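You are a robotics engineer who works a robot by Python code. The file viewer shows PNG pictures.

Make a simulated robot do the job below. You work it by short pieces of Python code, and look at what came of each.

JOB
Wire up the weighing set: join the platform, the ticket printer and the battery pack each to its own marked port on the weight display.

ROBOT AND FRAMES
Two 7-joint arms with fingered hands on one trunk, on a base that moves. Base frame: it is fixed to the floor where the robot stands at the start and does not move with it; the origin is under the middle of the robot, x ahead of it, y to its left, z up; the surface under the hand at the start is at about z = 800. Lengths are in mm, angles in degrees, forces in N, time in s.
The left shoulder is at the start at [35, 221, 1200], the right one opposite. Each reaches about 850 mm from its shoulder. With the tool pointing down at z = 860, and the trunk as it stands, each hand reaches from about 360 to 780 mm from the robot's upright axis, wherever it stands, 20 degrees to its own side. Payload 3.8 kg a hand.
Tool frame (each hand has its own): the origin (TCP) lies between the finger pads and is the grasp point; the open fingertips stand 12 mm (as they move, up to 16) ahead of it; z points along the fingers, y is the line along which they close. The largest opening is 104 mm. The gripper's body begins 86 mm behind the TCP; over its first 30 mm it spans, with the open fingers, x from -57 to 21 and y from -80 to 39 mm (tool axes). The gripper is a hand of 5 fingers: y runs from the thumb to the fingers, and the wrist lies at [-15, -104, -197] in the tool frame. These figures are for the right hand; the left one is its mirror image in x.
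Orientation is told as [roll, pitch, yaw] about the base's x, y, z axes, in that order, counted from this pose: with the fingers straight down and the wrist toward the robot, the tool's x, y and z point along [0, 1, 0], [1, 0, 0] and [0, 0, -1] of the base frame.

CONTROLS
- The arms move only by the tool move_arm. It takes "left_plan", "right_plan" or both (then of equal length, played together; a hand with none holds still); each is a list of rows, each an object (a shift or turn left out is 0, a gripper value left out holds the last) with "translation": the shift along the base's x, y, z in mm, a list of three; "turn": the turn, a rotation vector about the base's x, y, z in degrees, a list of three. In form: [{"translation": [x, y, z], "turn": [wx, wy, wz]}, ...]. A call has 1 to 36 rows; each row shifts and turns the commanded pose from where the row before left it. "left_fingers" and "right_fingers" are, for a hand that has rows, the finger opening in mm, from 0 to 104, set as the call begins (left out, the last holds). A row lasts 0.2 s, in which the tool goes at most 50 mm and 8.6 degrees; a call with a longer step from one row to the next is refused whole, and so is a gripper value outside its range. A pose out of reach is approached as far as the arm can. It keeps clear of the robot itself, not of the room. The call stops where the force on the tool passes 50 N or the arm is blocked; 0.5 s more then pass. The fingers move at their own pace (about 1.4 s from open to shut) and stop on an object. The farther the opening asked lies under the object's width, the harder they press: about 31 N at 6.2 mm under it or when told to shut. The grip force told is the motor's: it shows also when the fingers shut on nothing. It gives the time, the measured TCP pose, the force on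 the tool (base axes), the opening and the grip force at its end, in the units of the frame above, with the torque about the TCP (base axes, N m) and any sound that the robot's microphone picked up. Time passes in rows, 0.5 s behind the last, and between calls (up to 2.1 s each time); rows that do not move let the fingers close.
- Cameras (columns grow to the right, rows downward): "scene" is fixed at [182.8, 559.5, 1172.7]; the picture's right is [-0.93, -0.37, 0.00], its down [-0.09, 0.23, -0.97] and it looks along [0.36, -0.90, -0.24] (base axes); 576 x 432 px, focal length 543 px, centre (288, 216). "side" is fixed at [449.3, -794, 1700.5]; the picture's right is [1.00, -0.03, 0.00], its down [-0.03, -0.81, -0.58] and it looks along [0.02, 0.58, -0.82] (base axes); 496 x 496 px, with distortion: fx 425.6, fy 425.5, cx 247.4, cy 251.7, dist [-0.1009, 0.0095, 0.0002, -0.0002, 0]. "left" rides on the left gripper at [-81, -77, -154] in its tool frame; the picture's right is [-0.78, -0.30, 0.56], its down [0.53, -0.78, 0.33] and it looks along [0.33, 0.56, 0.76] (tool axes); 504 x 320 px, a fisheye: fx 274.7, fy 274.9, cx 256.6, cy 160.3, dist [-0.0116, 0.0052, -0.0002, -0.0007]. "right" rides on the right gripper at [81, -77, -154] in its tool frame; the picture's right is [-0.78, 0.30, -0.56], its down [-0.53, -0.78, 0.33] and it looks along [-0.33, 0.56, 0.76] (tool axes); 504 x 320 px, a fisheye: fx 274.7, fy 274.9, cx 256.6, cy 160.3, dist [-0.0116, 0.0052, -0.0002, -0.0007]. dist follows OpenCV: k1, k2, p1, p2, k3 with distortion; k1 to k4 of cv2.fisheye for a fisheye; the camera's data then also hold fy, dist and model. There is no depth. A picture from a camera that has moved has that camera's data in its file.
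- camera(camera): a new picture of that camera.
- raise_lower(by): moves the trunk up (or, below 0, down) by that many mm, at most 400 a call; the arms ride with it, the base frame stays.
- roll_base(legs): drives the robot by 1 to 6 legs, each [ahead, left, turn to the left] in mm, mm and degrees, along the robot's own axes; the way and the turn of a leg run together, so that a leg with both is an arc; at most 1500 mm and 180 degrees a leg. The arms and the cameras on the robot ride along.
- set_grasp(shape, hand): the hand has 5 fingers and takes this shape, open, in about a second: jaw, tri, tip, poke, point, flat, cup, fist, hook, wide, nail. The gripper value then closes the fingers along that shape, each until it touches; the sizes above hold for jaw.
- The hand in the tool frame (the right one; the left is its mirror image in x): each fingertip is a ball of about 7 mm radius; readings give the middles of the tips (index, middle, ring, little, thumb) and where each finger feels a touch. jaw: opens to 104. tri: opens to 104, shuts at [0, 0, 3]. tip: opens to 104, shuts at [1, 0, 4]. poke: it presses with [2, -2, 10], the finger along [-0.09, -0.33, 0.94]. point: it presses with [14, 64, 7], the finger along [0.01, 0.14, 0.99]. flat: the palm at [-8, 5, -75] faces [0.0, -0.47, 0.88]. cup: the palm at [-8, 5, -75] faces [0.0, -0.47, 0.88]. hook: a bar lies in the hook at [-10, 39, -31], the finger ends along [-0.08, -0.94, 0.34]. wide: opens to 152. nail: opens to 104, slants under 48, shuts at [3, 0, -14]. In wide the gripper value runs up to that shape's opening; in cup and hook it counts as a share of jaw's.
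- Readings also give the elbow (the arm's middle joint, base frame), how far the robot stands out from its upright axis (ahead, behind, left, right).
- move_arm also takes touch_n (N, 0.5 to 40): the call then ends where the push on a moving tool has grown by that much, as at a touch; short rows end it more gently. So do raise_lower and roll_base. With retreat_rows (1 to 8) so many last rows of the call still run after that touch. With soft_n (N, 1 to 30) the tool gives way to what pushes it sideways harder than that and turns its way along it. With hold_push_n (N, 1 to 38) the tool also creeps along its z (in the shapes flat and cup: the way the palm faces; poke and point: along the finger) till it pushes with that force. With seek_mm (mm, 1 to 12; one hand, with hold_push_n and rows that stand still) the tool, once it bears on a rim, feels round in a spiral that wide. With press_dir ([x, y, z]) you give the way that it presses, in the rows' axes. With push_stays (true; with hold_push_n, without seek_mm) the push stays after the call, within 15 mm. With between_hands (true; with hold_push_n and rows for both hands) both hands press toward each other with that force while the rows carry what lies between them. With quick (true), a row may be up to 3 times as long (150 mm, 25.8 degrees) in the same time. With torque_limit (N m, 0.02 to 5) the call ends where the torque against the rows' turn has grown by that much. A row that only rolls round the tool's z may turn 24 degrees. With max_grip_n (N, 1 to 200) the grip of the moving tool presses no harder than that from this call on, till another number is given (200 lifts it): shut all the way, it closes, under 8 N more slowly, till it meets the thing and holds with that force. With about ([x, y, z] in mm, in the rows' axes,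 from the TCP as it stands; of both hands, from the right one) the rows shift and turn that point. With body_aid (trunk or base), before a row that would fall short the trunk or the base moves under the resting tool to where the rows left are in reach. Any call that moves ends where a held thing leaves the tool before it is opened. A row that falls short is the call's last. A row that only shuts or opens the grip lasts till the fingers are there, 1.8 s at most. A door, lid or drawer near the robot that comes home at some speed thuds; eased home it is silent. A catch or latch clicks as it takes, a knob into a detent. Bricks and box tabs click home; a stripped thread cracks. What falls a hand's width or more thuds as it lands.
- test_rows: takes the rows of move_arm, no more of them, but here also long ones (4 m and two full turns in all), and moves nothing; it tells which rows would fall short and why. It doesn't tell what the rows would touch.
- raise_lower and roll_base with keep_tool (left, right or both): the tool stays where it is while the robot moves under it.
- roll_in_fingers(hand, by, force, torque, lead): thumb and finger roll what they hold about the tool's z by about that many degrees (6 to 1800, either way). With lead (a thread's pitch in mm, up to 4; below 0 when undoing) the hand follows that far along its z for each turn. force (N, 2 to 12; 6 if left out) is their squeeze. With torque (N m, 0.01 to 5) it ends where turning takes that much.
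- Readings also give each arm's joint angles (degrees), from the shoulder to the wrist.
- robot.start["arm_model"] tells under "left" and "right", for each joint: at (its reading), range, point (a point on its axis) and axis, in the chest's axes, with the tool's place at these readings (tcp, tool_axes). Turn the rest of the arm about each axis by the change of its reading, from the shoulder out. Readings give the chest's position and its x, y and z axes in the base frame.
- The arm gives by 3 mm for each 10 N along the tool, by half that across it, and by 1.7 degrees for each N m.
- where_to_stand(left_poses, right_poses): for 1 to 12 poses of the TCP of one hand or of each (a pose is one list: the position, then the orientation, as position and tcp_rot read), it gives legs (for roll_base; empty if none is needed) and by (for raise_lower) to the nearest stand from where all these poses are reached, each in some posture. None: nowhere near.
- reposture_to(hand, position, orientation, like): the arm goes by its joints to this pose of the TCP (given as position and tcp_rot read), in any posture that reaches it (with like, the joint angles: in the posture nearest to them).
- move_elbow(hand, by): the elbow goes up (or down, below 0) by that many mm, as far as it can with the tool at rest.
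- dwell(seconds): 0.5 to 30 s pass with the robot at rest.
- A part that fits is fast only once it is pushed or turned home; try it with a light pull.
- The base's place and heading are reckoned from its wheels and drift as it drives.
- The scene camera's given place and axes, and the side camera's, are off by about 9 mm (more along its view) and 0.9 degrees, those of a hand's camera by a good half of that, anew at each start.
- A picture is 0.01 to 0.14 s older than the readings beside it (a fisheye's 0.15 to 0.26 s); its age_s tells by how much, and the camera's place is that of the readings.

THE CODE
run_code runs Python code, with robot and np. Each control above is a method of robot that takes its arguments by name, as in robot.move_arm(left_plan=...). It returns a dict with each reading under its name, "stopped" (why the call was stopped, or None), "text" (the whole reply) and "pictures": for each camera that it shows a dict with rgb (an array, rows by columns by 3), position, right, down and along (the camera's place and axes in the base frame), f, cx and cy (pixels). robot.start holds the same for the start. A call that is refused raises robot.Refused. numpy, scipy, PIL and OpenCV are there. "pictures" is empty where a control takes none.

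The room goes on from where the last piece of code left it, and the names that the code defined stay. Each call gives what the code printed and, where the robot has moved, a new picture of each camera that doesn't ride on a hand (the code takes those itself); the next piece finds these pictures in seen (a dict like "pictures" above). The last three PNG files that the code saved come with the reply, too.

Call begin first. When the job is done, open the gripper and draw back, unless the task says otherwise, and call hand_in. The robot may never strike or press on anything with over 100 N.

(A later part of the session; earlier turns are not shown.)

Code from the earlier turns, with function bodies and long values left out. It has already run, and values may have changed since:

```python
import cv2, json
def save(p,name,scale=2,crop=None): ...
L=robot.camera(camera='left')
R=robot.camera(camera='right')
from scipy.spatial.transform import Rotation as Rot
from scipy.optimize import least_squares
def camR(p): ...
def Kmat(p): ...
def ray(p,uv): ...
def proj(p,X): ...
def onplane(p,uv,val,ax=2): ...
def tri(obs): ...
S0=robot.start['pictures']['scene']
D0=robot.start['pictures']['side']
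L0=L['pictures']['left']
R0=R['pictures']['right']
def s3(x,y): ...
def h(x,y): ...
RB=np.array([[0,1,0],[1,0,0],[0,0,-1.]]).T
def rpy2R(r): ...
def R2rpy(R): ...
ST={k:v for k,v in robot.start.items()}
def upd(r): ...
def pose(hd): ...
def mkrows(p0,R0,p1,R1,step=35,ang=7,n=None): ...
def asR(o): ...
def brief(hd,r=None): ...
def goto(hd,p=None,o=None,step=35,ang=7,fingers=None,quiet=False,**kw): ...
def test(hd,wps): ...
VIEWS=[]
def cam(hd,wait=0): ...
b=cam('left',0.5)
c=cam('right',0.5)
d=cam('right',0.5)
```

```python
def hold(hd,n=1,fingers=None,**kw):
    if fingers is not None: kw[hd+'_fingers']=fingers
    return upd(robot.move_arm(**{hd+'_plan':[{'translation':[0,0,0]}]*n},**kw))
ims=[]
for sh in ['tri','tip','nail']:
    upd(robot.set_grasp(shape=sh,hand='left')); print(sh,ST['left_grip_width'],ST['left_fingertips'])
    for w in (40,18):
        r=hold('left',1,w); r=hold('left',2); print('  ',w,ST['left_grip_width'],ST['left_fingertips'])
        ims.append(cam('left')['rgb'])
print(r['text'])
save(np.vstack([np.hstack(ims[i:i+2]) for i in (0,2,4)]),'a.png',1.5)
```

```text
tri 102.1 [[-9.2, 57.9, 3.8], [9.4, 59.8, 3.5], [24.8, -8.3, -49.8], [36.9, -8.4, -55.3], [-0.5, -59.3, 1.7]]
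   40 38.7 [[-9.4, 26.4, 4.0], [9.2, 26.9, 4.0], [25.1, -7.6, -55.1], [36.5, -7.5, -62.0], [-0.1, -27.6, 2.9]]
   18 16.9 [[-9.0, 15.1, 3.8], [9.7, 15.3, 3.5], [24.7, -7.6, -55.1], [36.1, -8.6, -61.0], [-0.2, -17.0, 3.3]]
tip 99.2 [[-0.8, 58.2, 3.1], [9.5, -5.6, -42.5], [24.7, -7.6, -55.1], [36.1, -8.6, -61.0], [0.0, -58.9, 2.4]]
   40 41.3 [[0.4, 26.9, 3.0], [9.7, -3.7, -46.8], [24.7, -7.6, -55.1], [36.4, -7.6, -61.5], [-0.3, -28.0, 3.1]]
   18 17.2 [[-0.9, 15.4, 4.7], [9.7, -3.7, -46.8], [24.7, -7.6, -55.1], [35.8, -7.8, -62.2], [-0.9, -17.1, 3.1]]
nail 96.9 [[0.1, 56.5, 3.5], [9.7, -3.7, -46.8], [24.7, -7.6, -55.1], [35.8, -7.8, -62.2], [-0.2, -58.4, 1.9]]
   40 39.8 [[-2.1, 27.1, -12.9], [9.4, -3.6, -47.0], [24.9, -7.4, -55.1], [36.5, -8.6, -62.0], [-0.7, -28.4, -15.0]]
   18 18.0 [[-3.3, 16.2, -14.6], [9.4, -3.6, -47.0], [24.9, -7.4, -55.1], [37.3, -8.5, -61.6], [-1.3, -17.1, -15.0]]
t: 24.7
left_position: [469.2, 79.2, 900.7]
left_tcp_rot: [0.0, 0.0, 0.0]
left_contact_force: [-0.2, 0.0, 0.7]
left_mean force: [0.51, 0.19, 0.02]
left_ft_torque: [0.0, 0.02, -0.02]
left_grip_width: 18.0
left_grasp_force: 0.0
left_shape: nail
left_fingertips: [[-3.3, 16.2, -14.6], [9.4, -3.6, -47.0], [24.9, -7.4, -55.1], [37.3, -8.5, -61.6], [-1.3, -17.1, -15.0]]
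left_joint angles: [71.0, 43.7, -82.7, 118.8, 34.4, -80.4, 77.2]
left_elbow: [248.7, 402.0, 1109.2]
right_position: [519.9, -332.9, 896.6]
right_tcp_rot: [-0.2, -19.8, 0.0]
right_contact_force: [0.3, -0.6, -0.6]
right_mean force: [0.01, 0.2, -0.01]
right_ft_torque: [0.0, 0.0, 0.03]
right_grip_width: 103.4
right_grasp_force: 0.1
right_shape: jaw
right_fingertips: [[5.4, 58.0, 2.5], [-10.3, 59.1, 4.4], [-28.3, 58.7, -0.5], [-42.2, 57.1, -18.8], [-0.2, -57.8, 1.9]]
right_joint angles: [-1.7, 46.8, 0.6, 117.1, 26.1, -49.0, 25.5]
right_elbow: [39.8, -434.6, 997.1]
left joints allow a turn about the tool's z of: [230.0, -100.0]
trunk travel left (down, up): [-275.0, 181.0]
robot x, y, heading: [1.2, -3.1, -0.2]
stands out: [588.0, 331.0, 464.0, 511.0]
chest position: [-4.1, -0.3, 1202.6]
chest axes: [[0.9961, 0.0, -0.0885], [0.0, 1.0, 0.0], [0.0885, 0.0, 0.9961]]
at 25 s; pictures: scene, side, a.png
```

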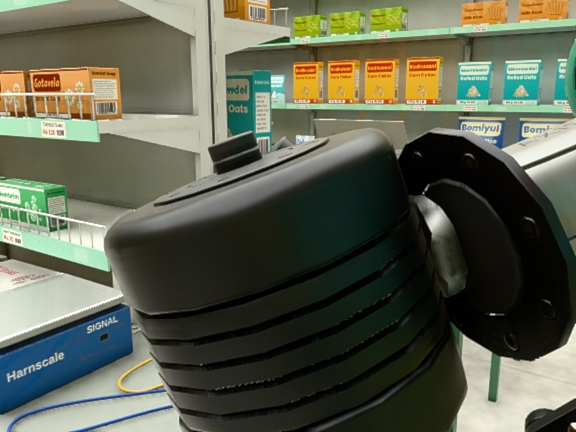

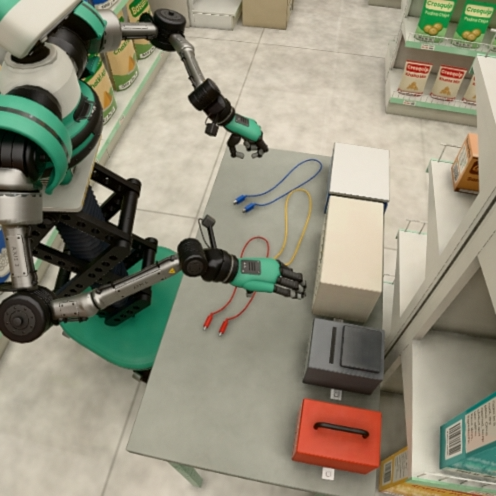

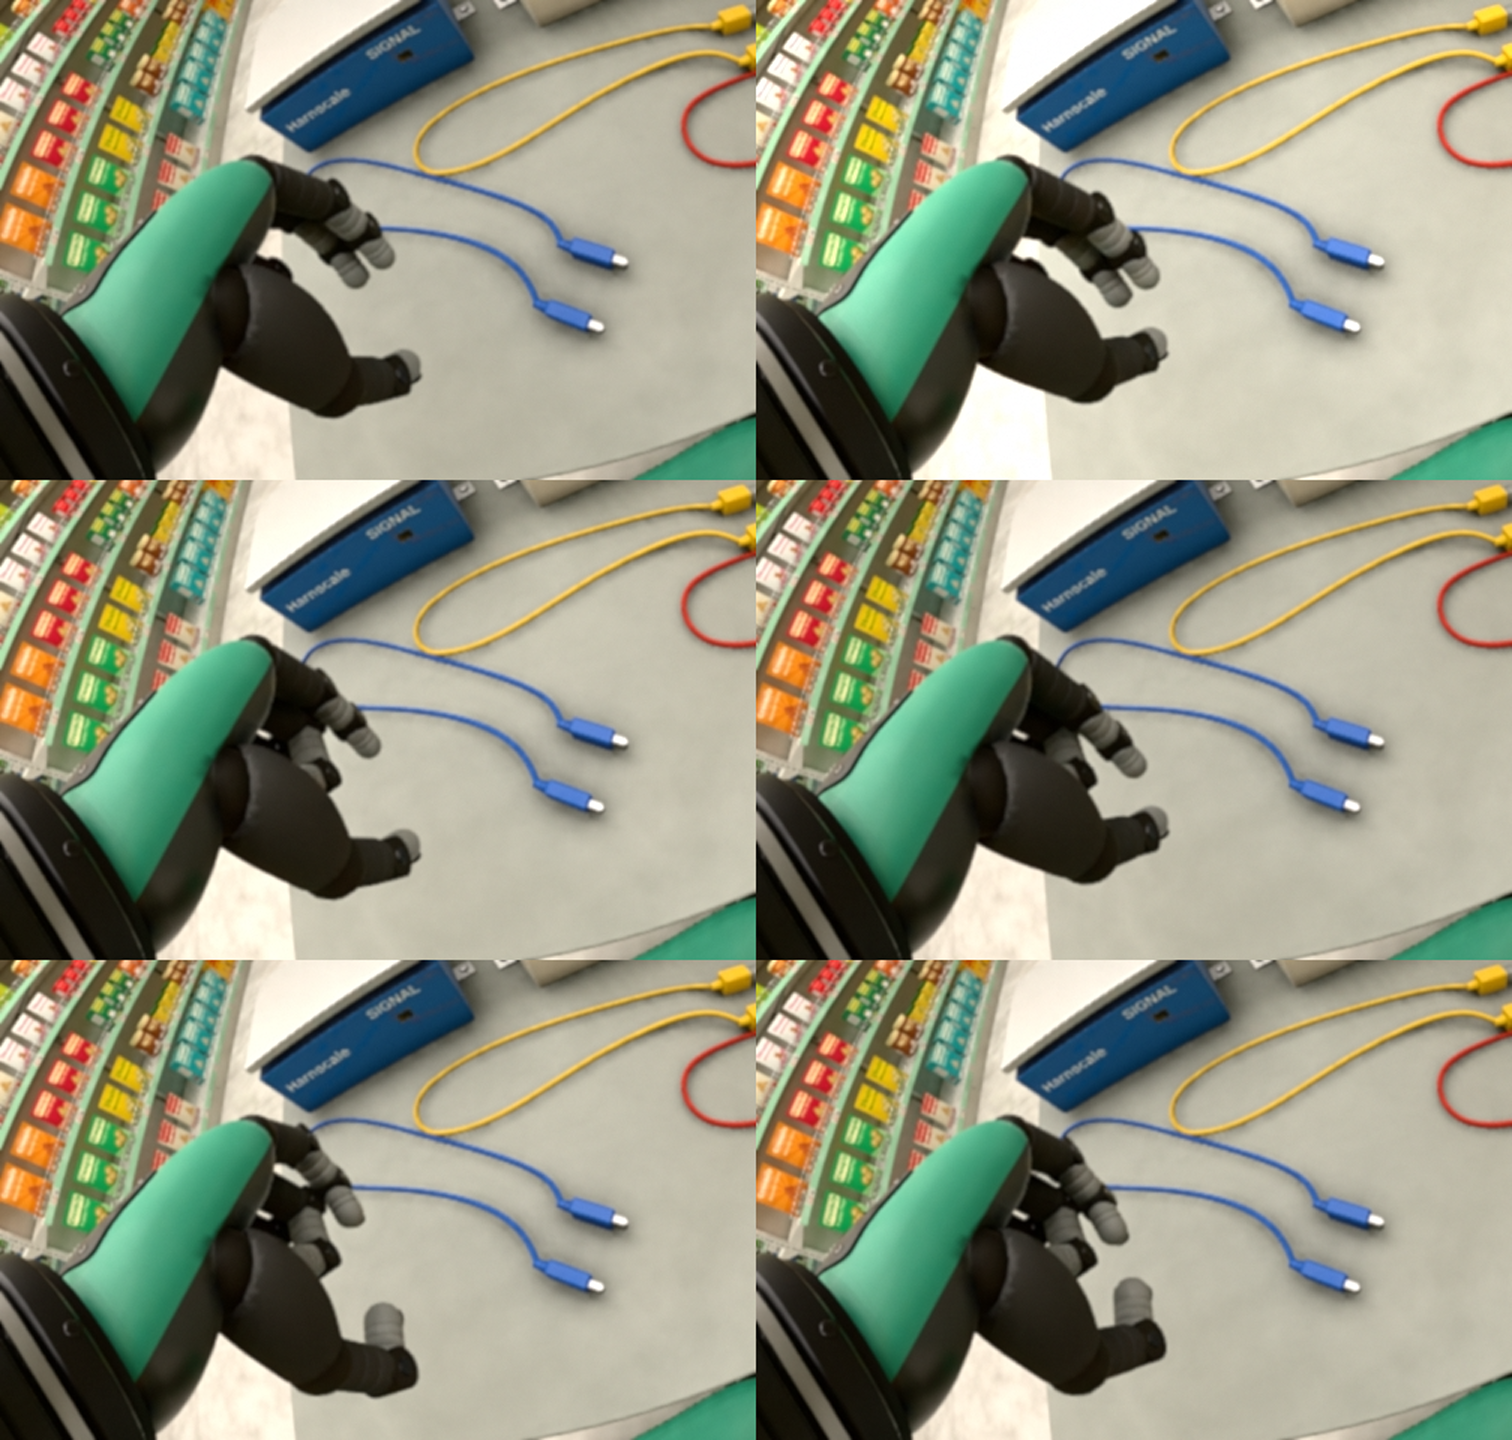

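```python
UP=np.array([0,0,1.])
def dirv(a): return np.array([np.cos(np.radians(a)),np.sin(np.radians(a)),0])
def gR(hd,a,t=0,roll=0):
    n=dirv(a); t=np.radians(t); x=n*np.cos(t)+UP*np.sin(t); z=n*np.sin(t)-UP*np.cos(t)
    if hd=='left': x=-x
    R=np.array([x,np.cross(z,x),z]).T
    return Rot.from_rotvec(n*roll,degrees=True).as_matrix()@R
P0={'signal':[690,5,828],'scale':[658,-140,828],'printer':[632,-259,828],'power':[618,-320,828],'data':[583,-468,828],'out':[545,-637,828]}
for hd in('left','right'):
  for t in (10,30):
    for k,p in P0.items():
        p=np.array(p,float)-20*dirv(-13)
        r=robot.where_to_stand(**{hd+'_poses':[list(p)+list(R2rpy(gR(hd,-13,t))),list(p-120*dirv(-13))+list(R2rpy(gR(hd,-13,t)))]})
        print(hd,t,k,r['text'].replace('\n',' | ')[:200])
```

```text
left 10 signal legs: [[150.0, 0.0, 0.0]] | by: -100.0
left 10 scale legs: [[150.0, -150.0, 0.0]] | by: -100.0
left 10 printer legs: [[150.0, -225.0, 0.0]] | by: -100.0
left 10 power legs: [[75.0, -300.0, 0.0]] | by: -200.0
left 10 data legs: [[150.0, -300.0, 0.0], [0.0, 0.0, -15.0]] | by: -100.0
left 10 out legs: [[-75.0, -675.0, 0.0]] | by: -200.0
left 30 signal legs: [[75.0, 0.0, 0.0]] | by: -100.0
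left 30 scale legs: [[75.0, -75.0, 0.0]] | by: -200.0
left 30 printer legs: [[75.0, -150.0, 0.0]] | by: -200.0
left 30 power legs: [[75.0, -225.0, 0.0]] | by: -200.0
left 30 data legs: [[0.0, -375.0, 0.0]] | by: -200.0
left 30 out legs: [[-75.0, -600.0, 0.0]] | by: -200.0
right 10 signal legs: [[150.0, 75.0, 0.0]] | by: -200.0
right 10 scale legs: [[75.0, 75.0, 0.0]] | by: -100.0
right 10 printer legs: [] | by: -200.0
right 10 power legs: [[75.0, 0.0, 0.0]] | by: 0.0
right 10 data legs: [] | by: -100.0
right 10 out legs: [] | by: -200.0
right 30 signal legs: [[75.0, 75.0, 0.0]] | by: -200.0
right 30 scale legs: [] | by: -200.0
right 30 printer legs: [] | by: -100.0
right 30 power legs: [] | by: -100.0
right 30 data legs: [] | by: 0.0
right 30 out legs: [] | by: -100.0
at 25 s; pictures: scene, side
```

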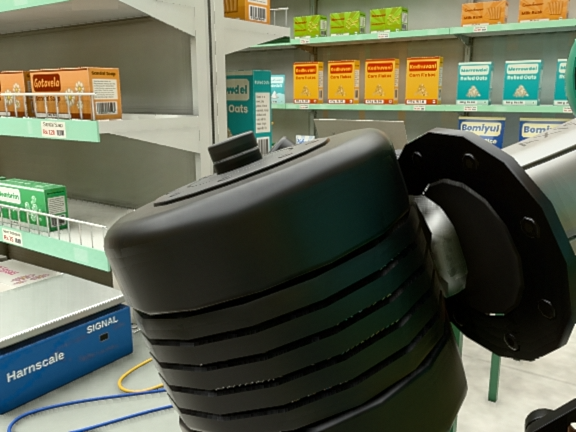

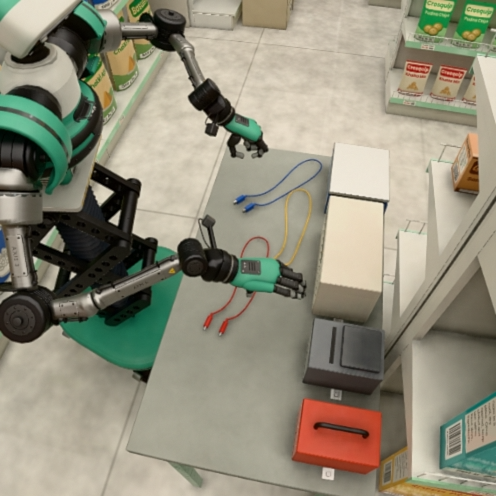

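```python
save(seen['side'],'a.png',4,(0,120,260,420))
for uv in [(227,143),(127,451),(187,265)]: print(onplane(D0,uv,785))
for uv in [(133,183),(153,245),(147,297),(184,270)]:
    print(uv,[np.round(onplane(D0,uv,y,1)) for y in (-100,0,100)])
```

```text
[418.66 290.71 785.  ]
[ 210.54 -631.64  785.  ]
[ 313.17 -181.57  785.  ]
(133, 183) [array([ 210., -100., 1006.]), array([176.,   0., 906.]), array([142., 100., 806.])]
(153, 245) [array([ 214., -100.,  766.]), array([180.,   0., 631.]), array([146., 100., 497.])]
(147, 297) [array([ 142., -100.,  480.]), array([ 97.,   0., 304.]), array([ 53., 100., 128.])]
(184, 270) [array([ 283., -100.,  637.]), array([259.,   0., 483.]), array([235., 100., 330.])]
at 25 s; pictures: a.png
```

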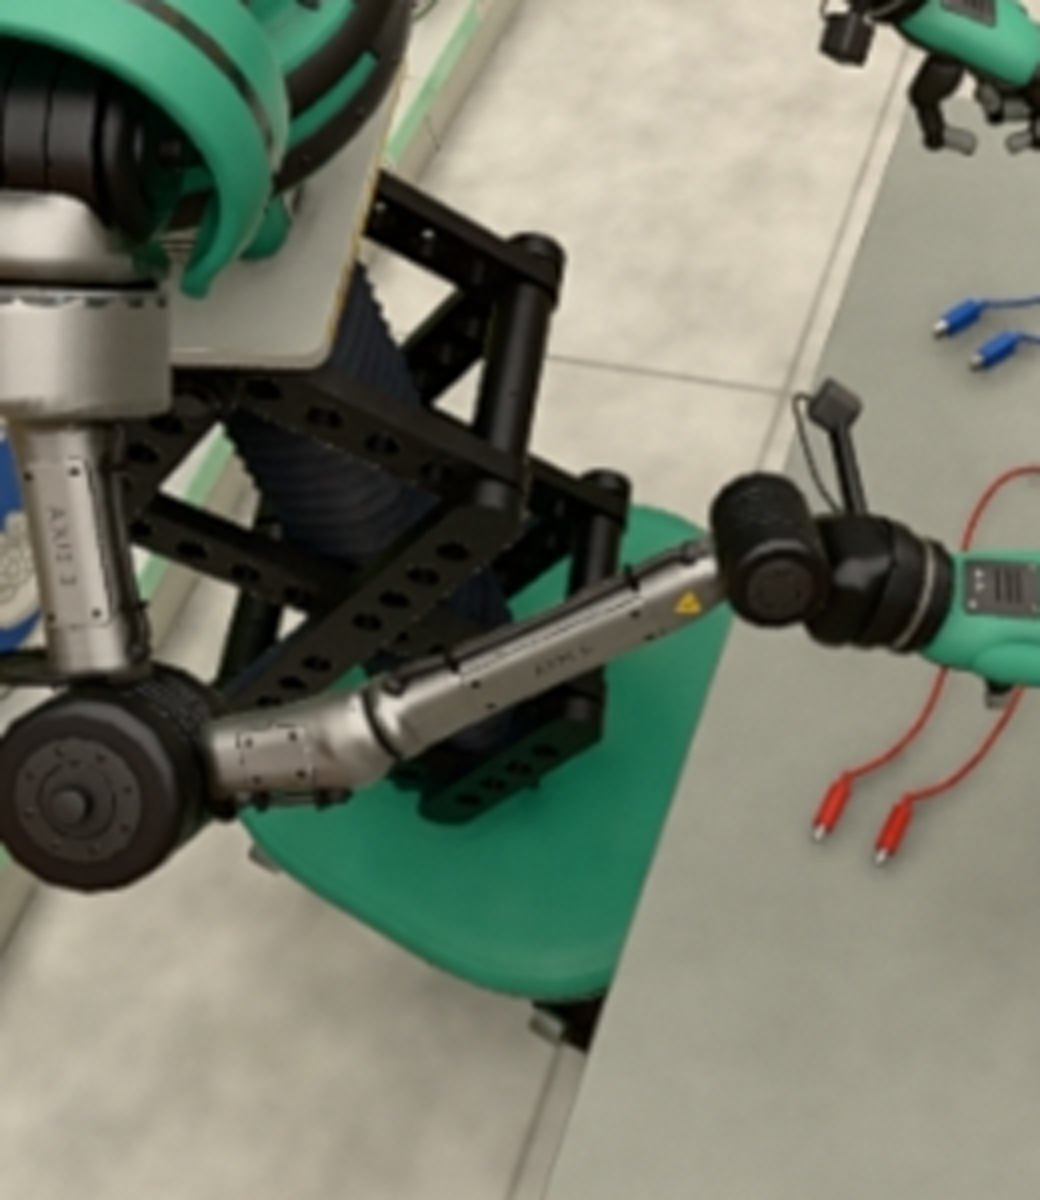

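```python
AM=robot.start['arm_model']
def chest(): return np.array(ST['chest position'],float),np.array(ST['chest axes'],float).T
def fk(hd,q,ch=None,pts=False):
    m=AM[hd]; R=np.eye(3); t=np.zeros(3); P=[]
    for i in range(7):
        a=np.array(m['axis'][i]); a=a/np.linalg.norm(a); c=np.array(m['point'][i])
        P.append(R@c+t)
        Ri=Rot.from_rotvec(a*np.radians(q[i]-m['at'][i])).as_matrix()
        t=t+R@(c-Ri@c); R=R@Ri
    cp,cR=ch or chest()
    p=cp+cR@(R@np.array(m['tcp'])+t); Rt=cR@R@np.array(m['tool_axes']).T
    if pts: return p,Rt,np.array([cp+cR@x for x in P])
    return p,Rt
for hd in('left','right'):
    p,R_=fk(hd,ST[hd+'_joint angles']); print(p,R2rpy(R_),pose(hd)[0])
def ik(hd,p,R,q0=None,ch=None,marg=4):
    rg=np.array(AM[hd]['range']); q0=np.array(q0 if q0 is not None else ST[hd+'_joint angles'],float)
    def f(q):
        pp,RR=fk(hd,q,ch); return np.r_[pp-p,3*Rot.from_matrix(RR@R.T).as_rotvec(degrees=True),0.003*(q-q0)]
    s=least_squares(f,np.clip(q0,rg[:,0]+marg+.1,rg[:,1]-marg-.1),bounds=(rg[:,0]+marg,rg[:,1]-marg),max_nfev=60)
    return s.x,np.linalg.norm(s.fun[:6])
CMD={}
def goto(hd,p=None,o=None,step=35,ang=7,fingers=None,quiet=False,tail=1,**kw):
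    p0,R0_=CMD.get(hd) or pose(hd)
    pm,Rm=pose(hd)
    if np.linalg.norm(pm-p0)>8 or Rot.from_matrix(Rm@R0_.T).magnitude()>0.06: p0,R0_=pm,Rm
    p1=p0 if p is None else np.array(p,float); R1=R0_ if o is None else asR(o)
    rows=mkrows(p0,R0_,p1,R1,step,ang)+[{'translation':[0,0,0]}]*tail
    if fingers is not None: kw[hd+'_fingers']=fingers
    while rows:
        r=upd(robot.move_arm(**{hd+'_plan':rows[:36]},**kw)); rows=rows[36:]
        if r['stopped']: break
    CMD[hd]=None if (r['stopped'] or 'hold_push_n' in kw or 'soft_n' in kw) else (p1,R1)
    if not quiet: brief(hd)
    return r
upd(robot.set_grasp(shape='tri',hand='right')); hold('right',1,20)
test('right',[([480,-330,930],[0,-25,-13]),([520,-280,900],gR('right',30,25)),([540,-250,900],gR('right',-13,30)),([500,-400,900],gR('right',-13,30)),([460,-560,900],gR('right',-13,30))])
```

```text
[469.9   78.78 900.81] [-0.05  0.01  0.05] [469.2  79.2 900.7]
[ 520.05 -332.11  897.53] [ -0.16 -19.89   0.08] [ 519.9 -332.9  896.6]
every row is in reach
right fingertips at the last pose, as now bent (base frame): [[464.0, -577.0, 903.0], [450.0, -574.0, 894.0], [412.0, -541.0, 938.0], [400.0, -537.0, 937.0], [464.0, -544.0, 899.0]]
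at 28 s; pictures: scene, side
```

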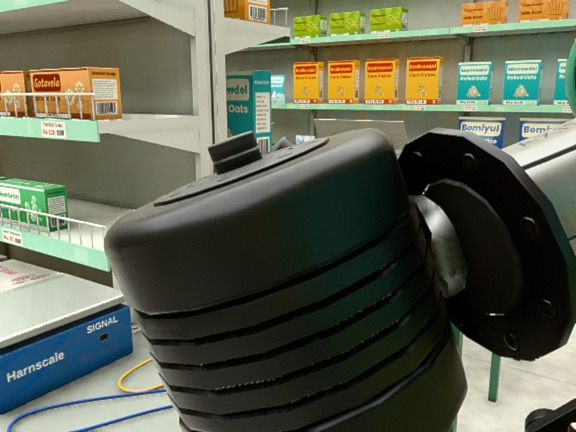

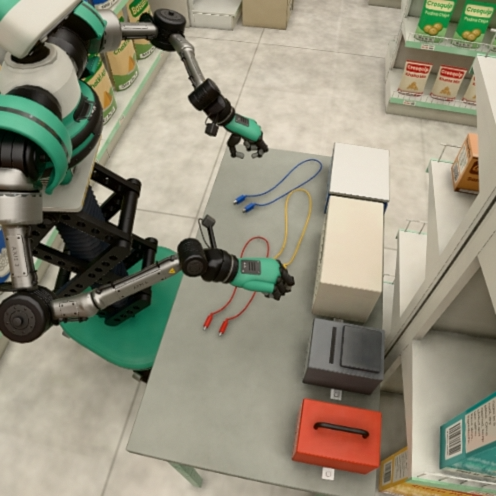

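```python
V=[]
for p,o in [([480,-330,930],[0,-25,-13]),([520,-280,900],gR('right',30,25)),([540,-250,900],gR('right',-13,30)),([500,-400,900],gR('right',-13,30)),([460,-560,900],gR('right',-13,30)),([460,-560,900],gR('right',50,20))]:
    goto('right',p,o); V.append(cam('right',0.5))
print([v['id'] for v in V])
def mosaic(V,name,sc=1.5,cols=2):
    ims=[v['rgb'] if isinstance(v,dict) else v for v in V]
    while len(ims)%cols: ims.append(np.zeros_like(ims[0]))
    save(np.vstack([np.hstack(ims[i:i+cols]) for i in range(0,len(ims),cols)]),name,sc)
mosaic(V,'a.png')
```

```text
right t 28.8 stop None p [479.9, -329.6, 931.4] rot [0.2, -25.3, -12.8] F [0.6, 0.0, 0.4] T [0.01, 0.02, 0.01] w 19.0 g 0.1 q [-10.3, 36.7, 6.3, 131.7, 5.4, -58.8, 37.2] el [2.9, -400.1, 968.4]
right t 31.4 stop None p [517.8, -277.8, 900.2] rot [25.2, -0.3, -60.1] F [0.3, 0.5, -0.1] T [0.0, -0.02, -0.01] w 19.0 g 0.1 q [10.8, 11.9, -3.3, 118.5, -12.5, -87.0, 71.3] el [93.6, -281.5, 917.7]
right t 33.8 stop None p [538.0, -249.6, 900.7] rot [30.3, -0.5, -103.2] F [1.5, -0.3, -0.1] T [-0.01, 0.01, 0.03] w 19.0 g 0.0 q [26.6, 3.3, -18.8, 98.2, -39.6, -109.2, 113.8] el [165.8, -228.7, 936.9]
right t 35.8 stop None p [499.2, -398.1, 901.3] rot [30.2, -0.4, -103.0] F [0.2, 0.2, 0.1] T [0.03, 0.0, 0.01] w 19.0 g 0.0 q [15.5, 17.0, -2.0, 110.2, -27.1, -101.7, 104.6] el [114.5, -305.5, 932.1]
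right t 37.8 stop None p [458.9, -559.7, 899.4] rot [30.2, -0.4, -103.0] F [-0.4, -0.6, 0.3] T [0.02, 0.01, 0.01] w 18.7 g 0.1 q [7.2, 27.1, 19.7, 106.0, -11.3, -87.3, 94.7] el [72.3, -362.5, 946.0]
right t 40.7 stop None p [459.6, -560.0, 902.2] rot [20.1, -0.3, -39.7] F [-0.4, -0.4, -0.3] T [0.06, -0.05, 0.01] w 18.7 g 0.0 q [-6.0, 46.8, 30.9, 96.3, 48.5, -64.2, 30.1] el [21.1, -444.6, 1011.7]
[10, 11, 12, 13, 14, 15]
at 41 s; pictures: scene, side, a.png
```

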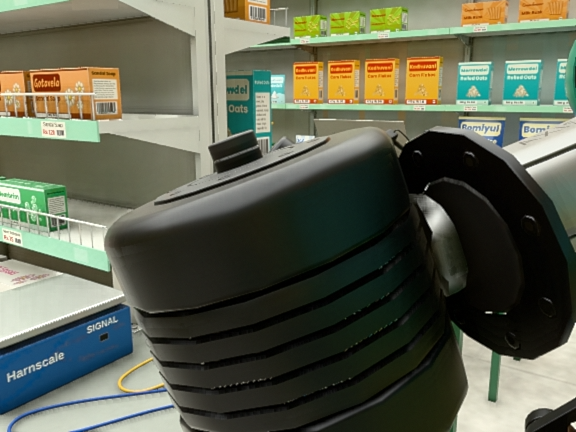

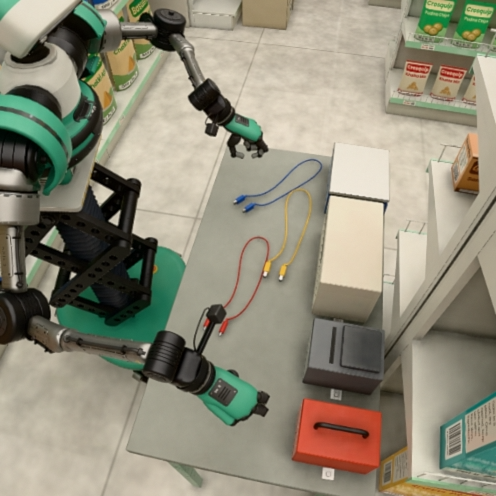

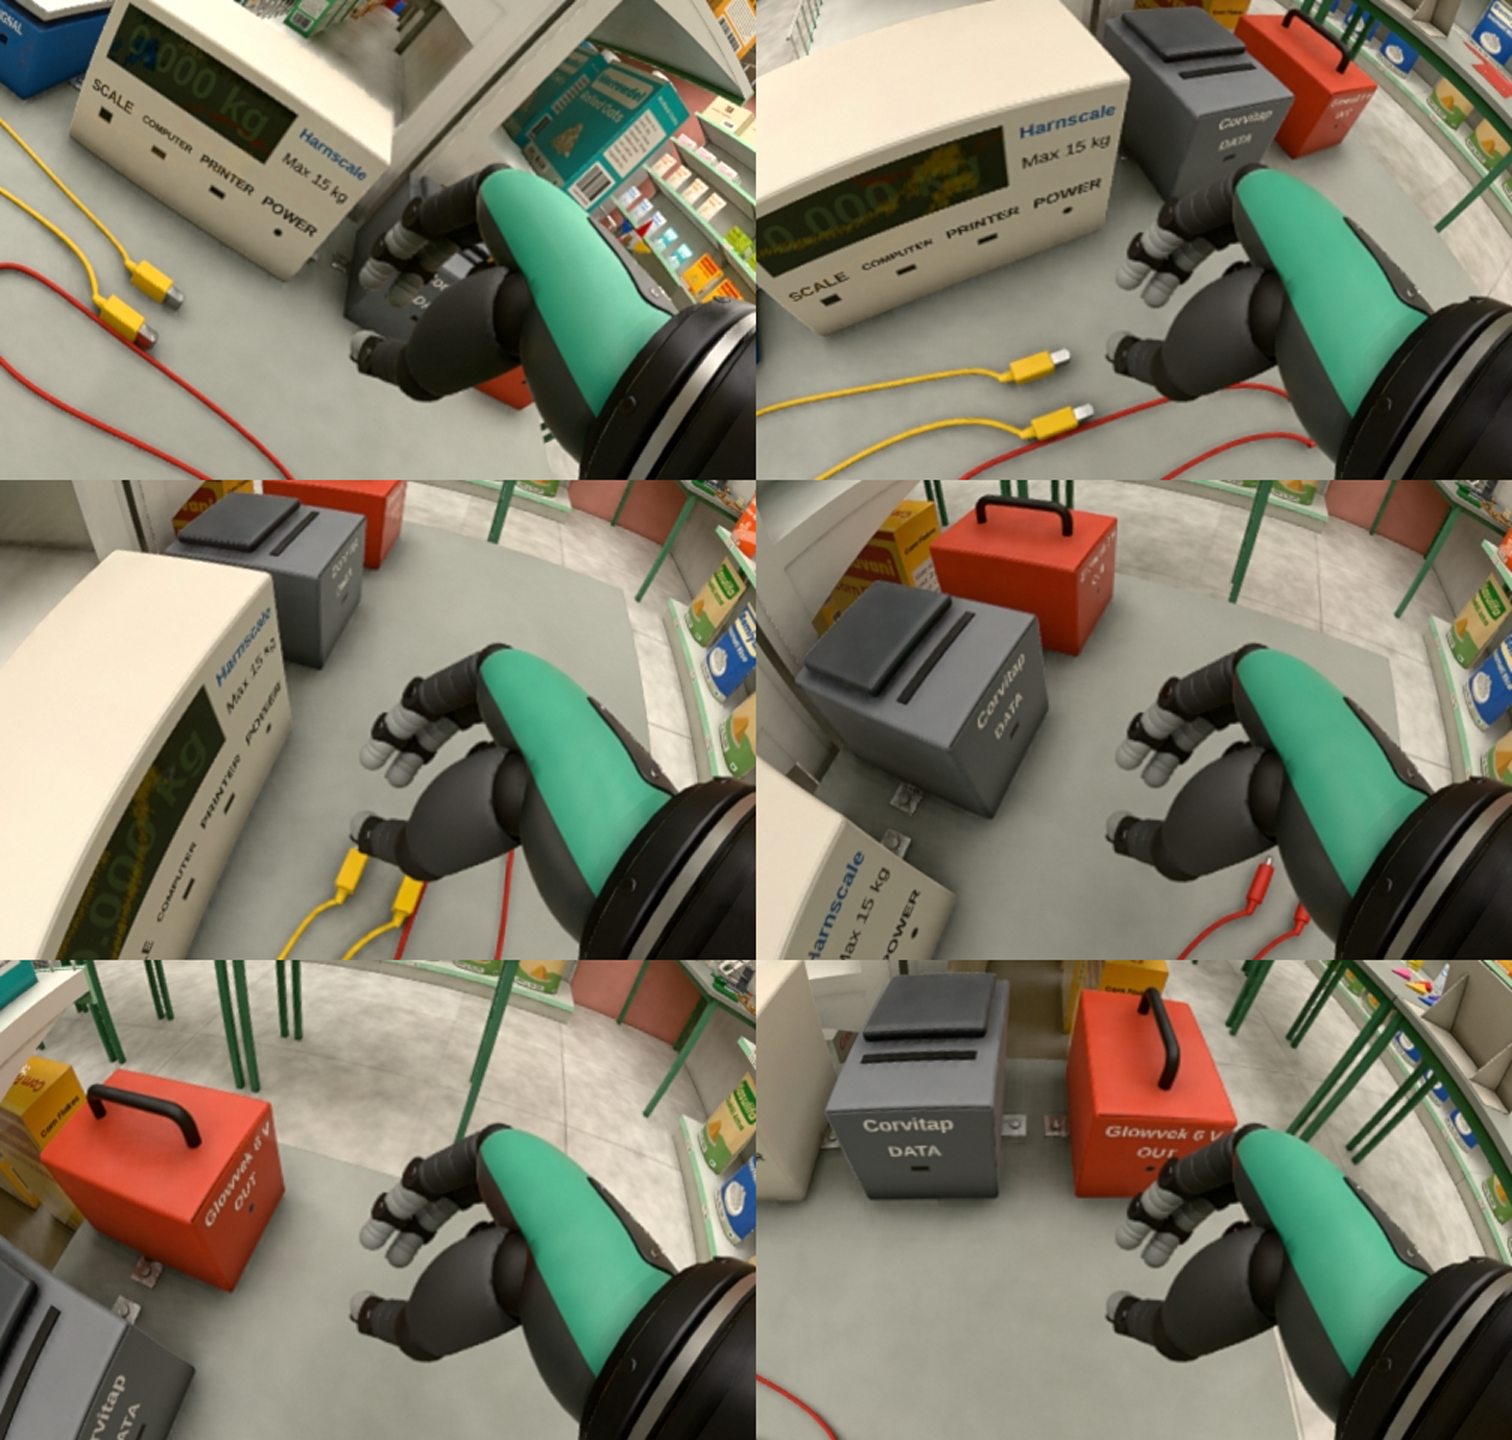

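```python
upd(robot.set_grasp(shape='tri',hand='left')); hold('left',1,20)
W=[([520,-30,930],[0,-25,-13]),([520,-120,900],[0,-30,-25]),([540,-100,900],gR('left',-60,25)),([570,20,900],gR('left',-45,25)),([560,60,900],[0,-25,-10]),([470,-200,900],[0,0,-20])]
test('left',W)
V=[]
for p,o in W:
    goto('left',p,o); V.append(cam('left',0.5))
print([v['id'] for v in V]); mosaic(V,'a.png')
```

```text
every row is in reach
left fingertips at the last pose, as now bent (base frame): [[482.0, -212.0, 896.0], [489.0, -196.0, 896.0], [472.0, -173.0, 955.0], [474.0, -162.0, 961.0], [453.0, -192.0, 897.0]]
left t 46.0 stop None p [520.0, -28.2, 929.2] rot [0.0, -24.7, -12.8] F [0.0, 0.8, 0.5] T [-0.01, -0.01, -0.01] w 19.2 g 0.1 q [69.8, 31.1, -88.1, 112.8, 5.2, -70.5, 81.4] el [276.1, 348.5, 1090.0]
left t 47.5 stop None p [519.4, -118.6, 899.5] rot [0.2, -29.9, -24.8] F [-0.6, 0.1, 0.3] T [-0.04, 0.02, 0.0] w 19.2 g 0.1 q [67.8, 19.9, -92.6, 100.5, -4.5, -58.3, 83.1] el [287.9, 292.6, 1067.8]
left t 50.3 stop None p [539.6, -97.8, 899.8] rot [-25.1, 0.1, 30.1] F [-0.1, 0.3, 0.1] T [-0.01, -0.01, 0.0] w 19.2 g 0.0 q [58.4, 8.5, -71.2, 89.8, 11.9, -85.4, 108.4] el [275.9, 237.3, 1034.2]
left t 52.2 stop None p [571.7, 23.3, 898.7] rot [-25.0, 0.1, 45.1] F [-0.3, 0.2, 0.1] T [0.0, 0.02, 0.03] w 19.2 g 0.2 q [56.4, 21.0, -66.3, 95.6, 12.1, -89.9, 113.8] el [260.9, 299.6, 1032.9]
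left t 54.9 stop None p [558.8, 61.8, 899.6] rot [0.0, -24.9, -10.0] F [0.0, -0.3, -0.6] T [-0.01, -0.03, 0.0] w 19.2 g 0.1 q [62.3, 42.5, -81.6, 110.0, 2.7, -58.5, 77.9] el [235.7, 401.6, 1076.5]
left t 57.6 stop None p [470.2, -198.2, 900.4] rot [-0.3, 0.0, -20.1] F [-0.2, 0.8, 0.4] T [0.0, -0.01, -0.01] w 19.2 g 0.0 q [73.3, -3.5, -84.8, 80.2, 34.1, -75.6, 65.8] el [303.5, 174.3, 1093.3]
[16, 17, 18, 19, 20, 21]
at 58 s; pictures: scene, side, a.png
```

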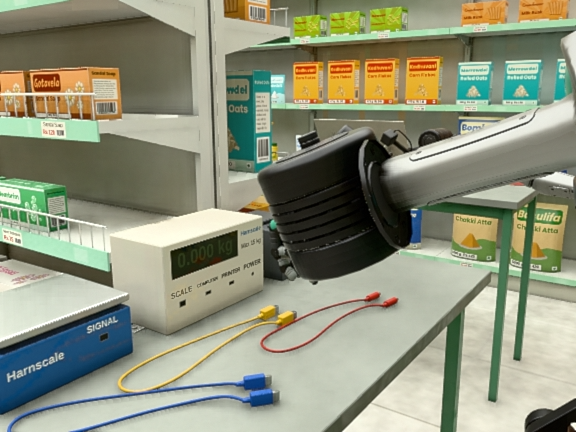

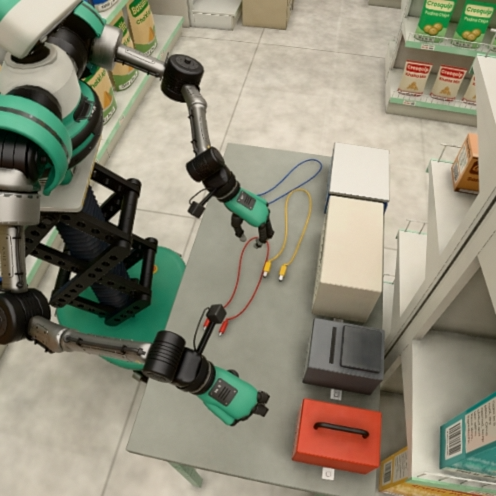

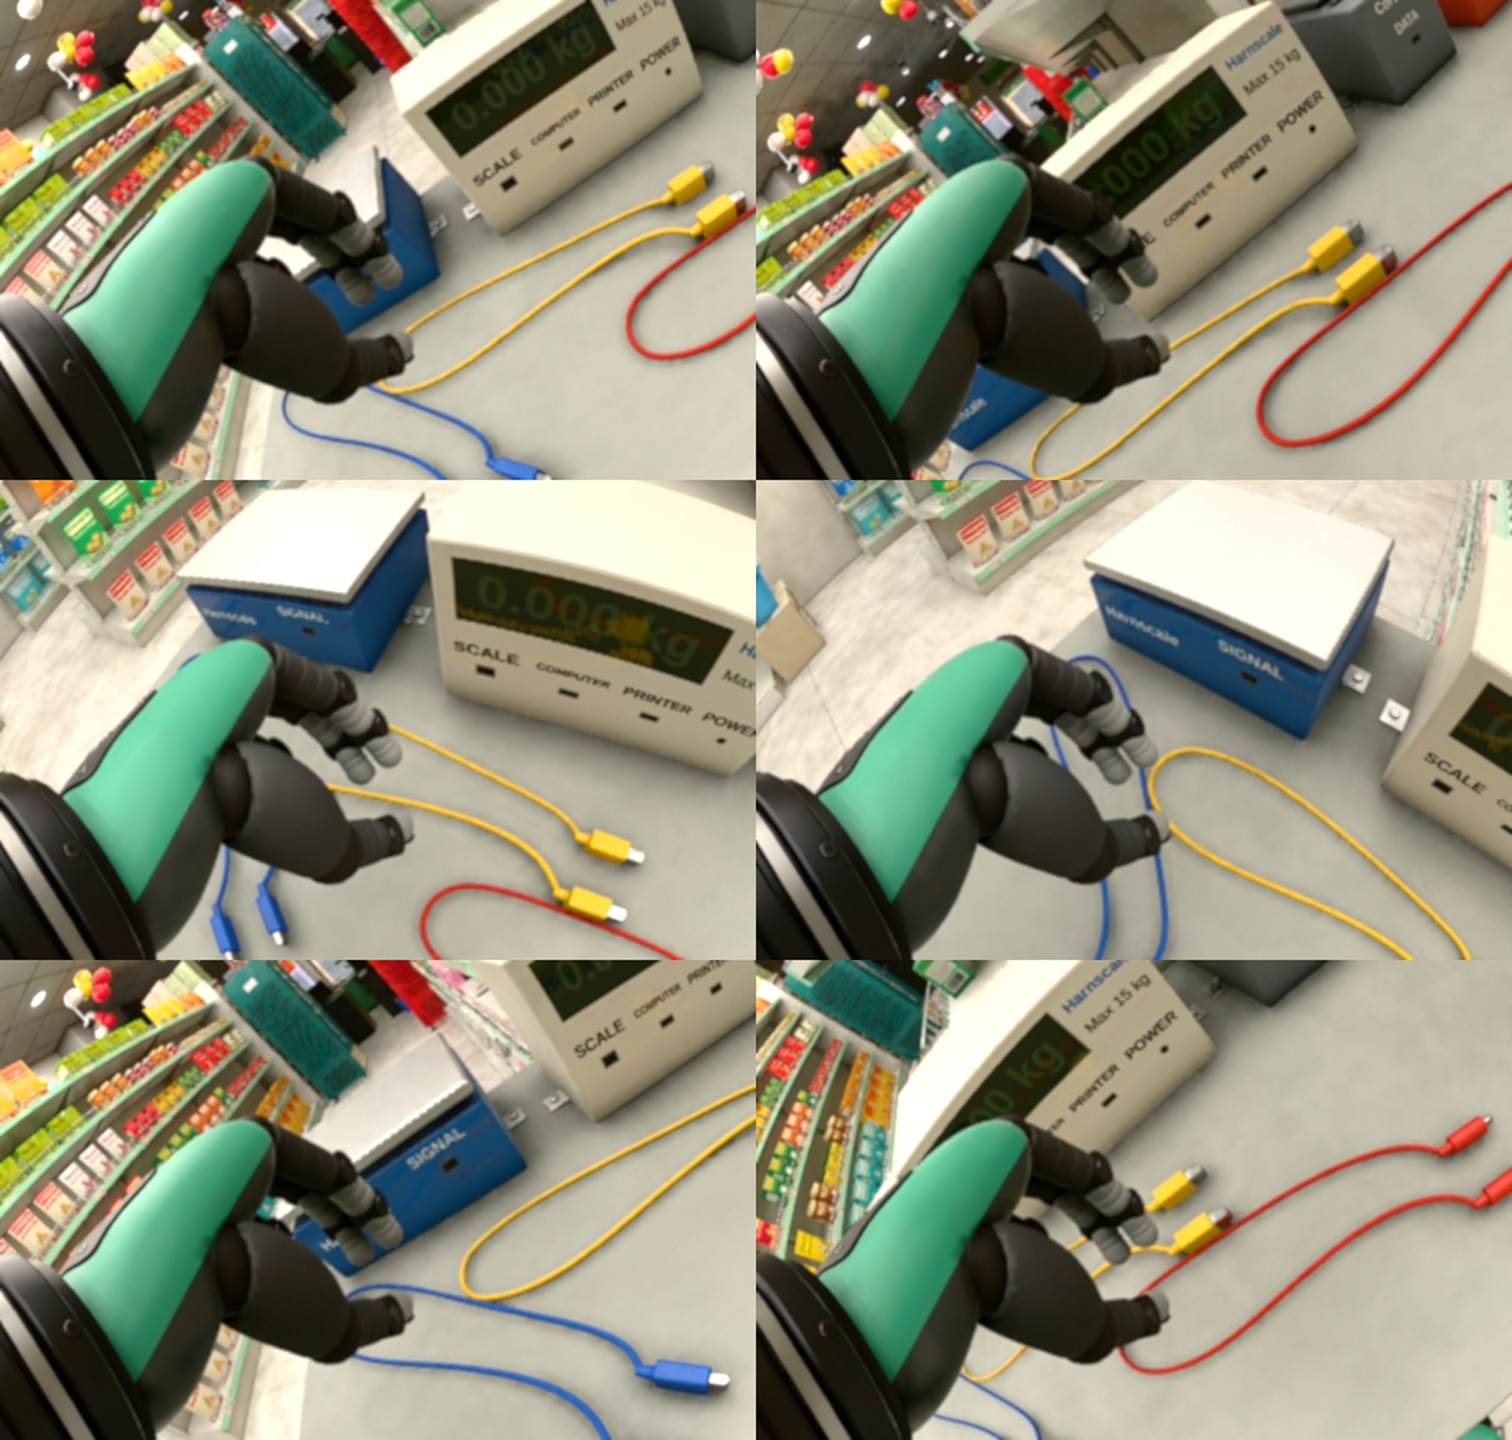

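```python
for p,hd in((L0,'left'),(R0,'right')):
    p['tcp']=np.array(robot.start[hd+'_position']);p['R']=rpy2R(robot.start[hd+'_tcp_rot']);p['hand']=hd;p['id']=hd[0]+'0'
S0['hand']='scene';S0['id']='S';D0['hand']='side';D0['id']='D'
def blob(p,uv,r=5):
    im=p['rgb'].astype(float); u,v=uv
    for it in range(3):
        x0,y0=int(round(u)),int(round(v))
        w=im[max(0,y0-r):y0+r+1,max(0,x0-r):x0+r+1]
        g=w.max(2) if True else w.mean(2)
        bg=np.percentile(g,70); mn=g.min(); m=np.clip((bg-g)/(bg-mn+1e-6)-0.3,0,None)
        n,lab=cv2.connectedComponents((m>0).astype(np.uint8))
        yy,xx=np.mgrid[:g.shape[0],:g.shape[1]]; xx=xx+max(0,x0-r); yy=yy+max(0,y0-r)
        k=np.argmax(m*np.exp(-((xx-u)**2+(yy-v)**2)/12.)); m=m*(lab==lab.flat[k])
        u,v=(m*xx).sum()/m.sum(),(m*yy).sum()/m.sum()
    return np.array([u,v])
def mo(x,y): return ((x%756+.5)/1.5-.5,(y%480+.5)/1.5-.5)
def t3(x,y): return ((x+.5)/3-.5,(y+.5)/3-.5)
raw={1:{'signal':t3(810,111)},
2:{'signal':t3(157,157),'scale':t3(306,321),'comp':t3(380,398),'printer':t3(462,478),'power':t3(548,558),'out':t3(953,887)},
3:{'scale':t3(320,160),'comp':t3(420,252),'printer':t3(535,357),'power':t3(658,468)},
10:{'scale':mo(105,115),'comp':mo(158,152),'printer':mo(217,192),'power':mo(278,232)},
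11:{'scale':mo(830,300),'comp':mo(906,270),'printer':mo(987,239),'power':mo(1067,210),'data':mo(1229,157),'out':mo(1337,125)},
12:{'comp':mo(189,889),'printer':mo(229,803),'power':mo(268,729)},
13:{'data':mo(1014,732),'power':mo(914,932)},
14:{'out':mo(251,1208)},15:{'data':mo(920,1168),'out':mo(1151,1168)},
16:{'scale':mo(509,183),'comp':mo(566,144),'printer':mo(619,105),'power':mo(668,71)},
17:{'comp':mo(1203,220),'printer':mo(1260,173),'power':mo(1312,129),'data':mo(1415,38)},
18:{'signal':mo(308,630),'scale':mo(486,670),'comp':mo(568,693),'printer':mo(649,717),'power':mo(721,740)},
19:{'signal':mo(1249,678),'scale':mo(1442,786)},
20:{'signal':mo(449,1165),'scale':mo(610,1058),'comp':mo(667,1021),'printer':mo(716,988)},
21:{'printer':mo(1109,1100),'power':mo(1164,1049)}}
OBS=[]
for i,dd in raw.items():
    for k,uv in dd.items(): OBS.append((VIEWS[i],k,blob(VIEWS[i],uv,7 if k not in('power','out') else 4)))
for k,uv in {'scale':h(795,279),'comp':h(850,256),'printer':h(902,232),'power':h(951,210)}.items(): OBS.append((L0,k,blob(L0,uv,3)))
for k,uv in {'scale':h(188,149),'comp':h(220,183),'printer':h(252,218),'data':h(387,352),'out':h(493,450)}.items(): OBS.append((R0,k,blob(R0,uv,3)))
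for k,uv in {'scale':s3(548,370),'comp':s3(625,338),'printer':s3(695,308),'power':s3(758,281),'signal':s3(312,470),'data':s3(893,224),'out':s3(1011,173)}.items(): OBS.append((S0,k,blob(S0,uv,5)))
CAL={k:np.zeros(6) for k in('left','right','scene','side')}
def cal(p,c=None):
    c=CAL[p['hand']] if c is None else c
    M=camR(p); q=dict(p); q['position']=p['position']+M@c[:3]
    M=M@Rot.from_rotvec(c[3:],degrees=True).as_matrix(); q['right'],q['down'],q['along']=M.T; return q
def BA(OBS,P,cams=('left','right','scene'),sp=0.5,sr=0.12,verbose=True):
    names=list(P); vs=[]; 
    for p,k,uv in OBS:
        if not any(p is v for v in vs): vs.append(p)
    grp=[[(names.index(k),uv) for p,k,uv in OBS if p is v] for v in vs]
    nc=len(cams)*6; nP=len(names)*3
    def f(x,out=False):
        C=dict(CAL); C.update({c:x[6*i:6*i+6] for i,c in enumerate(cams)}); X=x[nc:nc+nP].reshape(-1,3); E=x[nc+nP:].reshape(-1,6); r=[]
        for v,g,e in zip(vs,grp,E):
            q=cal(v,C[v['hand']]+(e if v['hand'] in('left','right') else 0))
            d=(proj(q,X[[i for i,_ in g]])-np.array([uv for _,uv in g])).ravel(); r.append(d/0.3)
            if out: print(v['id'],np.round(d,1),np.round(e,2))
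        r.append((E/[sp,sp,sp,sr,sr,sr]).ravel()); r.append((x[:nc].reshape(-1,6)/[6,6,6,.7,.7,.7]).ravel())
        return np.concatenate(r)
    x0=np.r_[np.concatenate([CAL[c] for c in cams]) if cams else [],np.concatenate([P[k] for k in names]),np.zeros(6*len(vs))]
    s=least_squares(f,x0,loss='soft_l1',f_scale=2,max_nfev=40); 
    if verbose: f(s.x,True)
    sd=np.sqrt(np.diag(np.linalg.inv(s.jac.T@s.jac)))
    for i,c in enumerate(cams): CAL[c]=s.x[6*i:6*i+6]; print(c,CAL[c],sd[6*i:6*i+6])
    out={k:s.x[nc+3*i:nc+3*i+3] for i,k in enumerate(names)}
    for i,k in enumerate(names): print(k,out[k],sd[nc+3*i:nc+3*i+3])
    return out
P0['comp']=[645,-200,828]
PT=BA(OBS,{k:np.array(v,float) for k,v in P0.items()})
```

```text
1 [-0.  -0.1] [-0.04 -0.17 -0.08  0.07 -0.01 -0.01]
2 [-0.1 -0.2  0.   0.  -0.   0.1  0.   0.1  0.   0.1 -0.  -0. ] [-0.01  0.19 -0.09 -0.05 -0.06  0.02]
3 [ 0.1  0.2 -0.1 -0.1 -0.  -0.  -0.1 -0.1] [-0.19 -0.16  0.1   0.03 -0.03 -0.01]
10 [-0.3 -0.1 -0.   0.   0.1  0.   0.2  0. ] [ 0.2  -0.06 -0.2   0.05  0.02 -0.  ]
11 [-0.  -0.1  0.  -0.  -0.   0.  -0.   0.1  0.1 -0.  -0.  -0. ] [-0.11 -0.02 -0.04 -0.01 -0.03  0.04]
12 [-0.1 -0.  -0.   0.   0.   0.1] [-0.24  0.26 -0.12 -0.09 -0.06  0.01]
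13 [-0.1  0.1  0.1 -0.1] [-0.05 -0.1   0.21  0.04  0.    0.  ]
14 [0.2 0.1] [ 0.45  0.16  0.14 -0.04  0.14 -0.02]
15 [ 0.  -0.  -0.1 -0.1] [-0.1  -0.27  0.05  0.08 -0.03  0.  ]
16 [-0.1 -0.   0.1 -0.1  0.1 -0.1 -0.  -0. ] [-0.11 -0.32 -0.07  0.11 -0.02 -0.06]
17 [-0.1  0.1 -0.1  0.1 -0.  -0.1  0.1 -0. ] [-0.32  0.11 -0.02 -0.02 -0.08 -0.02]
18 [ 0.2  0.  -0.   0.   0.   0.  -0.  -0.  -0.  -0.1] [ 0.21 -0.11  0.21  0.01  0.06 -0.03]
19 [-0.1  0.   0.1  0.1] [-0.06  0.36 -0.11 -0.09  0.    0.04]
20 [ 0.   0.   0.   0.   0.   0.  -0.1  0. ] [ 0.15  0.23  0.03 -0.08  0.03  0.04]
21 [ 0.1 -0.1  0.   0. ] [ 0.17 -0.12 -0.02  0.04  0.06  0.02]
l0 [ 0.1 -0.  -0.  -0.  -0.   0.  -0.1  0.1] [ 0.    0.05  0.06 -0.03 -0.03  0.02]
r0 [-0.1 -0.  -0.   0.   0.1  0.  -0.1 -0.1  0.2  0.1] [ 0.11  0.02 -0.07 -0.    0.06 -0.04]
S [-0.1  0.   0.1 -0.   0.1 -0.  -0.1 -0.   0.  -0.   0.   0.  -0.1 -0. ] [0. 0. 0. 0. 0. 0.]
left [2.15 3.69 1.22 0.22 0.34 0.22] [1.28 1.38 1.34 0.22 0.18 0.12]
right [ 2.91  1.3  -7.96  0.21 -0.1  -0.04] [1.01 1.04 1.4  0.15 0.16 0.12]
scene [-0.58 -3.52  0.72  1.34 -0.7  -0.15] [4.3  5.3  3.79 0.28 0.21 0.37]
signal [689.24   8.17 845.15] [1.13 0.73 1.45]
scale [ 656.25 -138.22  845.59] [0.83 0.62 1.32]
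printer [ 629.92 -255.28  845.95] [0.69 0.55 1.28]
power [ 616.75 -313.76  846.21] [0.67 0.54 1.3 ]
data [ 584.14 -460.47  846.33] [0.67 0.63 1.43]
out [ 548.19 -621.41  846.71] [0.84 1.01 1.83]
comp [ 643.02 -196.8   845.78] [0.74 0.58 1.29]
at 58 s; pictures: none, as the robot has not moved
```

```python
PSI=-12.65; N=dirv(PSI); LT=dirv(PSI+90)
def rect(p,c,ex,ey,half=(35,35),res=6,grid=10):
    q=cal(p); a=np.arange(-half[0],half[0],1/res); b=np.arange(-half[1],half[1],1/res); A,B=np.meshgrid(a,b)
    X=np.array(c,float)+A[...,None]*ex-B[...,None]*ey
    uv=proj(q,X.reshape(-1,3)).reshape(A.shape+(2,)).astype(np.float32)
    im=cv2.remap(p['rgb'],uv[...,0],uv[...,1],cv2.INTER_CUBIC)
    if grid:
        ov=im.copy()
        for g in range(-200,201,grid):
            col=(255,0,255) if g==0 else (0,255,255)
            x=int(round((g+half[0])*res)); y=int(round((g+half[1])*res))
            cv2.line(ov,(x,0),(x,im.shape[0]),col,1); cv2.line(ov,(0,y),(im.shape[1],y),col,1)
        im=cv2.addWeighted(ov,0.35,im,0.65,0)
    cv2.putText(im,str(p['id']),(4,16),0,0.55,(255,255,255),2)
    return im
ims=[rect(VIEWS[i],PT[k],-LT,UP,(15,10),12,5) for i,k in[(3,'scale'),(18,'scale'),(19,'signal'),(20,'signal'),(3,'printer'),(17,'printer'),(15,'data'),(13,'data'),(3,'power'),(17,'power'),(15,'out'),(14,'out')]]
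mosaic(ims,'a.png',1,4)
print(tri([(cal(VIEWS[3]),t3(348,527)),(cal(VIEWS[11]),mo(1033,367)),(cal(VIEWS[18]),mo(608,846))]))
print(tri([(cal(VIEWS[3]),t3(258,595)),(cal(VIEWS[11]),mo(1053,423)),(cal(VIEWS[18]),mo(587,904))]))
print(tri([(cal(VIEWS[1]),t3(1184,506)),(cal(VIEWS[20]),mo(684,1376)),(cal(S0),s3(762,604))]))
print(tri([(cal(VIEWS[1]),t3(1133,632)),(cal(VIEWS[18]),mo(226,932)),(cal(S0),s3(783,652))]))
print(tri([(cal(VIEWS[13]),mo(1262,884)),(cal(VIEWS[21]),mo(1468,1136)),(cal(S0),s3(1120,349))]))
```

```text
(array([ 549.68, -233.72,  809.  ]), [array([-0.1,  0.1]), array([-0.4, -0.3]), array([0.2, 0.4])])
(array([ 511.3 , -221.48,  807.42]), [array([-0.8, -0.1]), array([ 0.6, -0.3]), array([ 0.1, -0.5])])
(array([470.59, -19.1 , 810.05]), [array([ 0.8, -0.6]), array([-1.2,  0.9]), array([ 0.2, -0. ])])
(array([446.55,  12.68, 809.37]), [array([ 1.2, -1.3]), array([-1.2,  0.4]), array([-0.6,  0.6])])
(array([ 400.37, -378.41,  809.44]), [array([-0.2,  0.3]), array([ 0.2, -0.3]), array([0.1, 0. ])])
at 58 s; pictures: a.png
```

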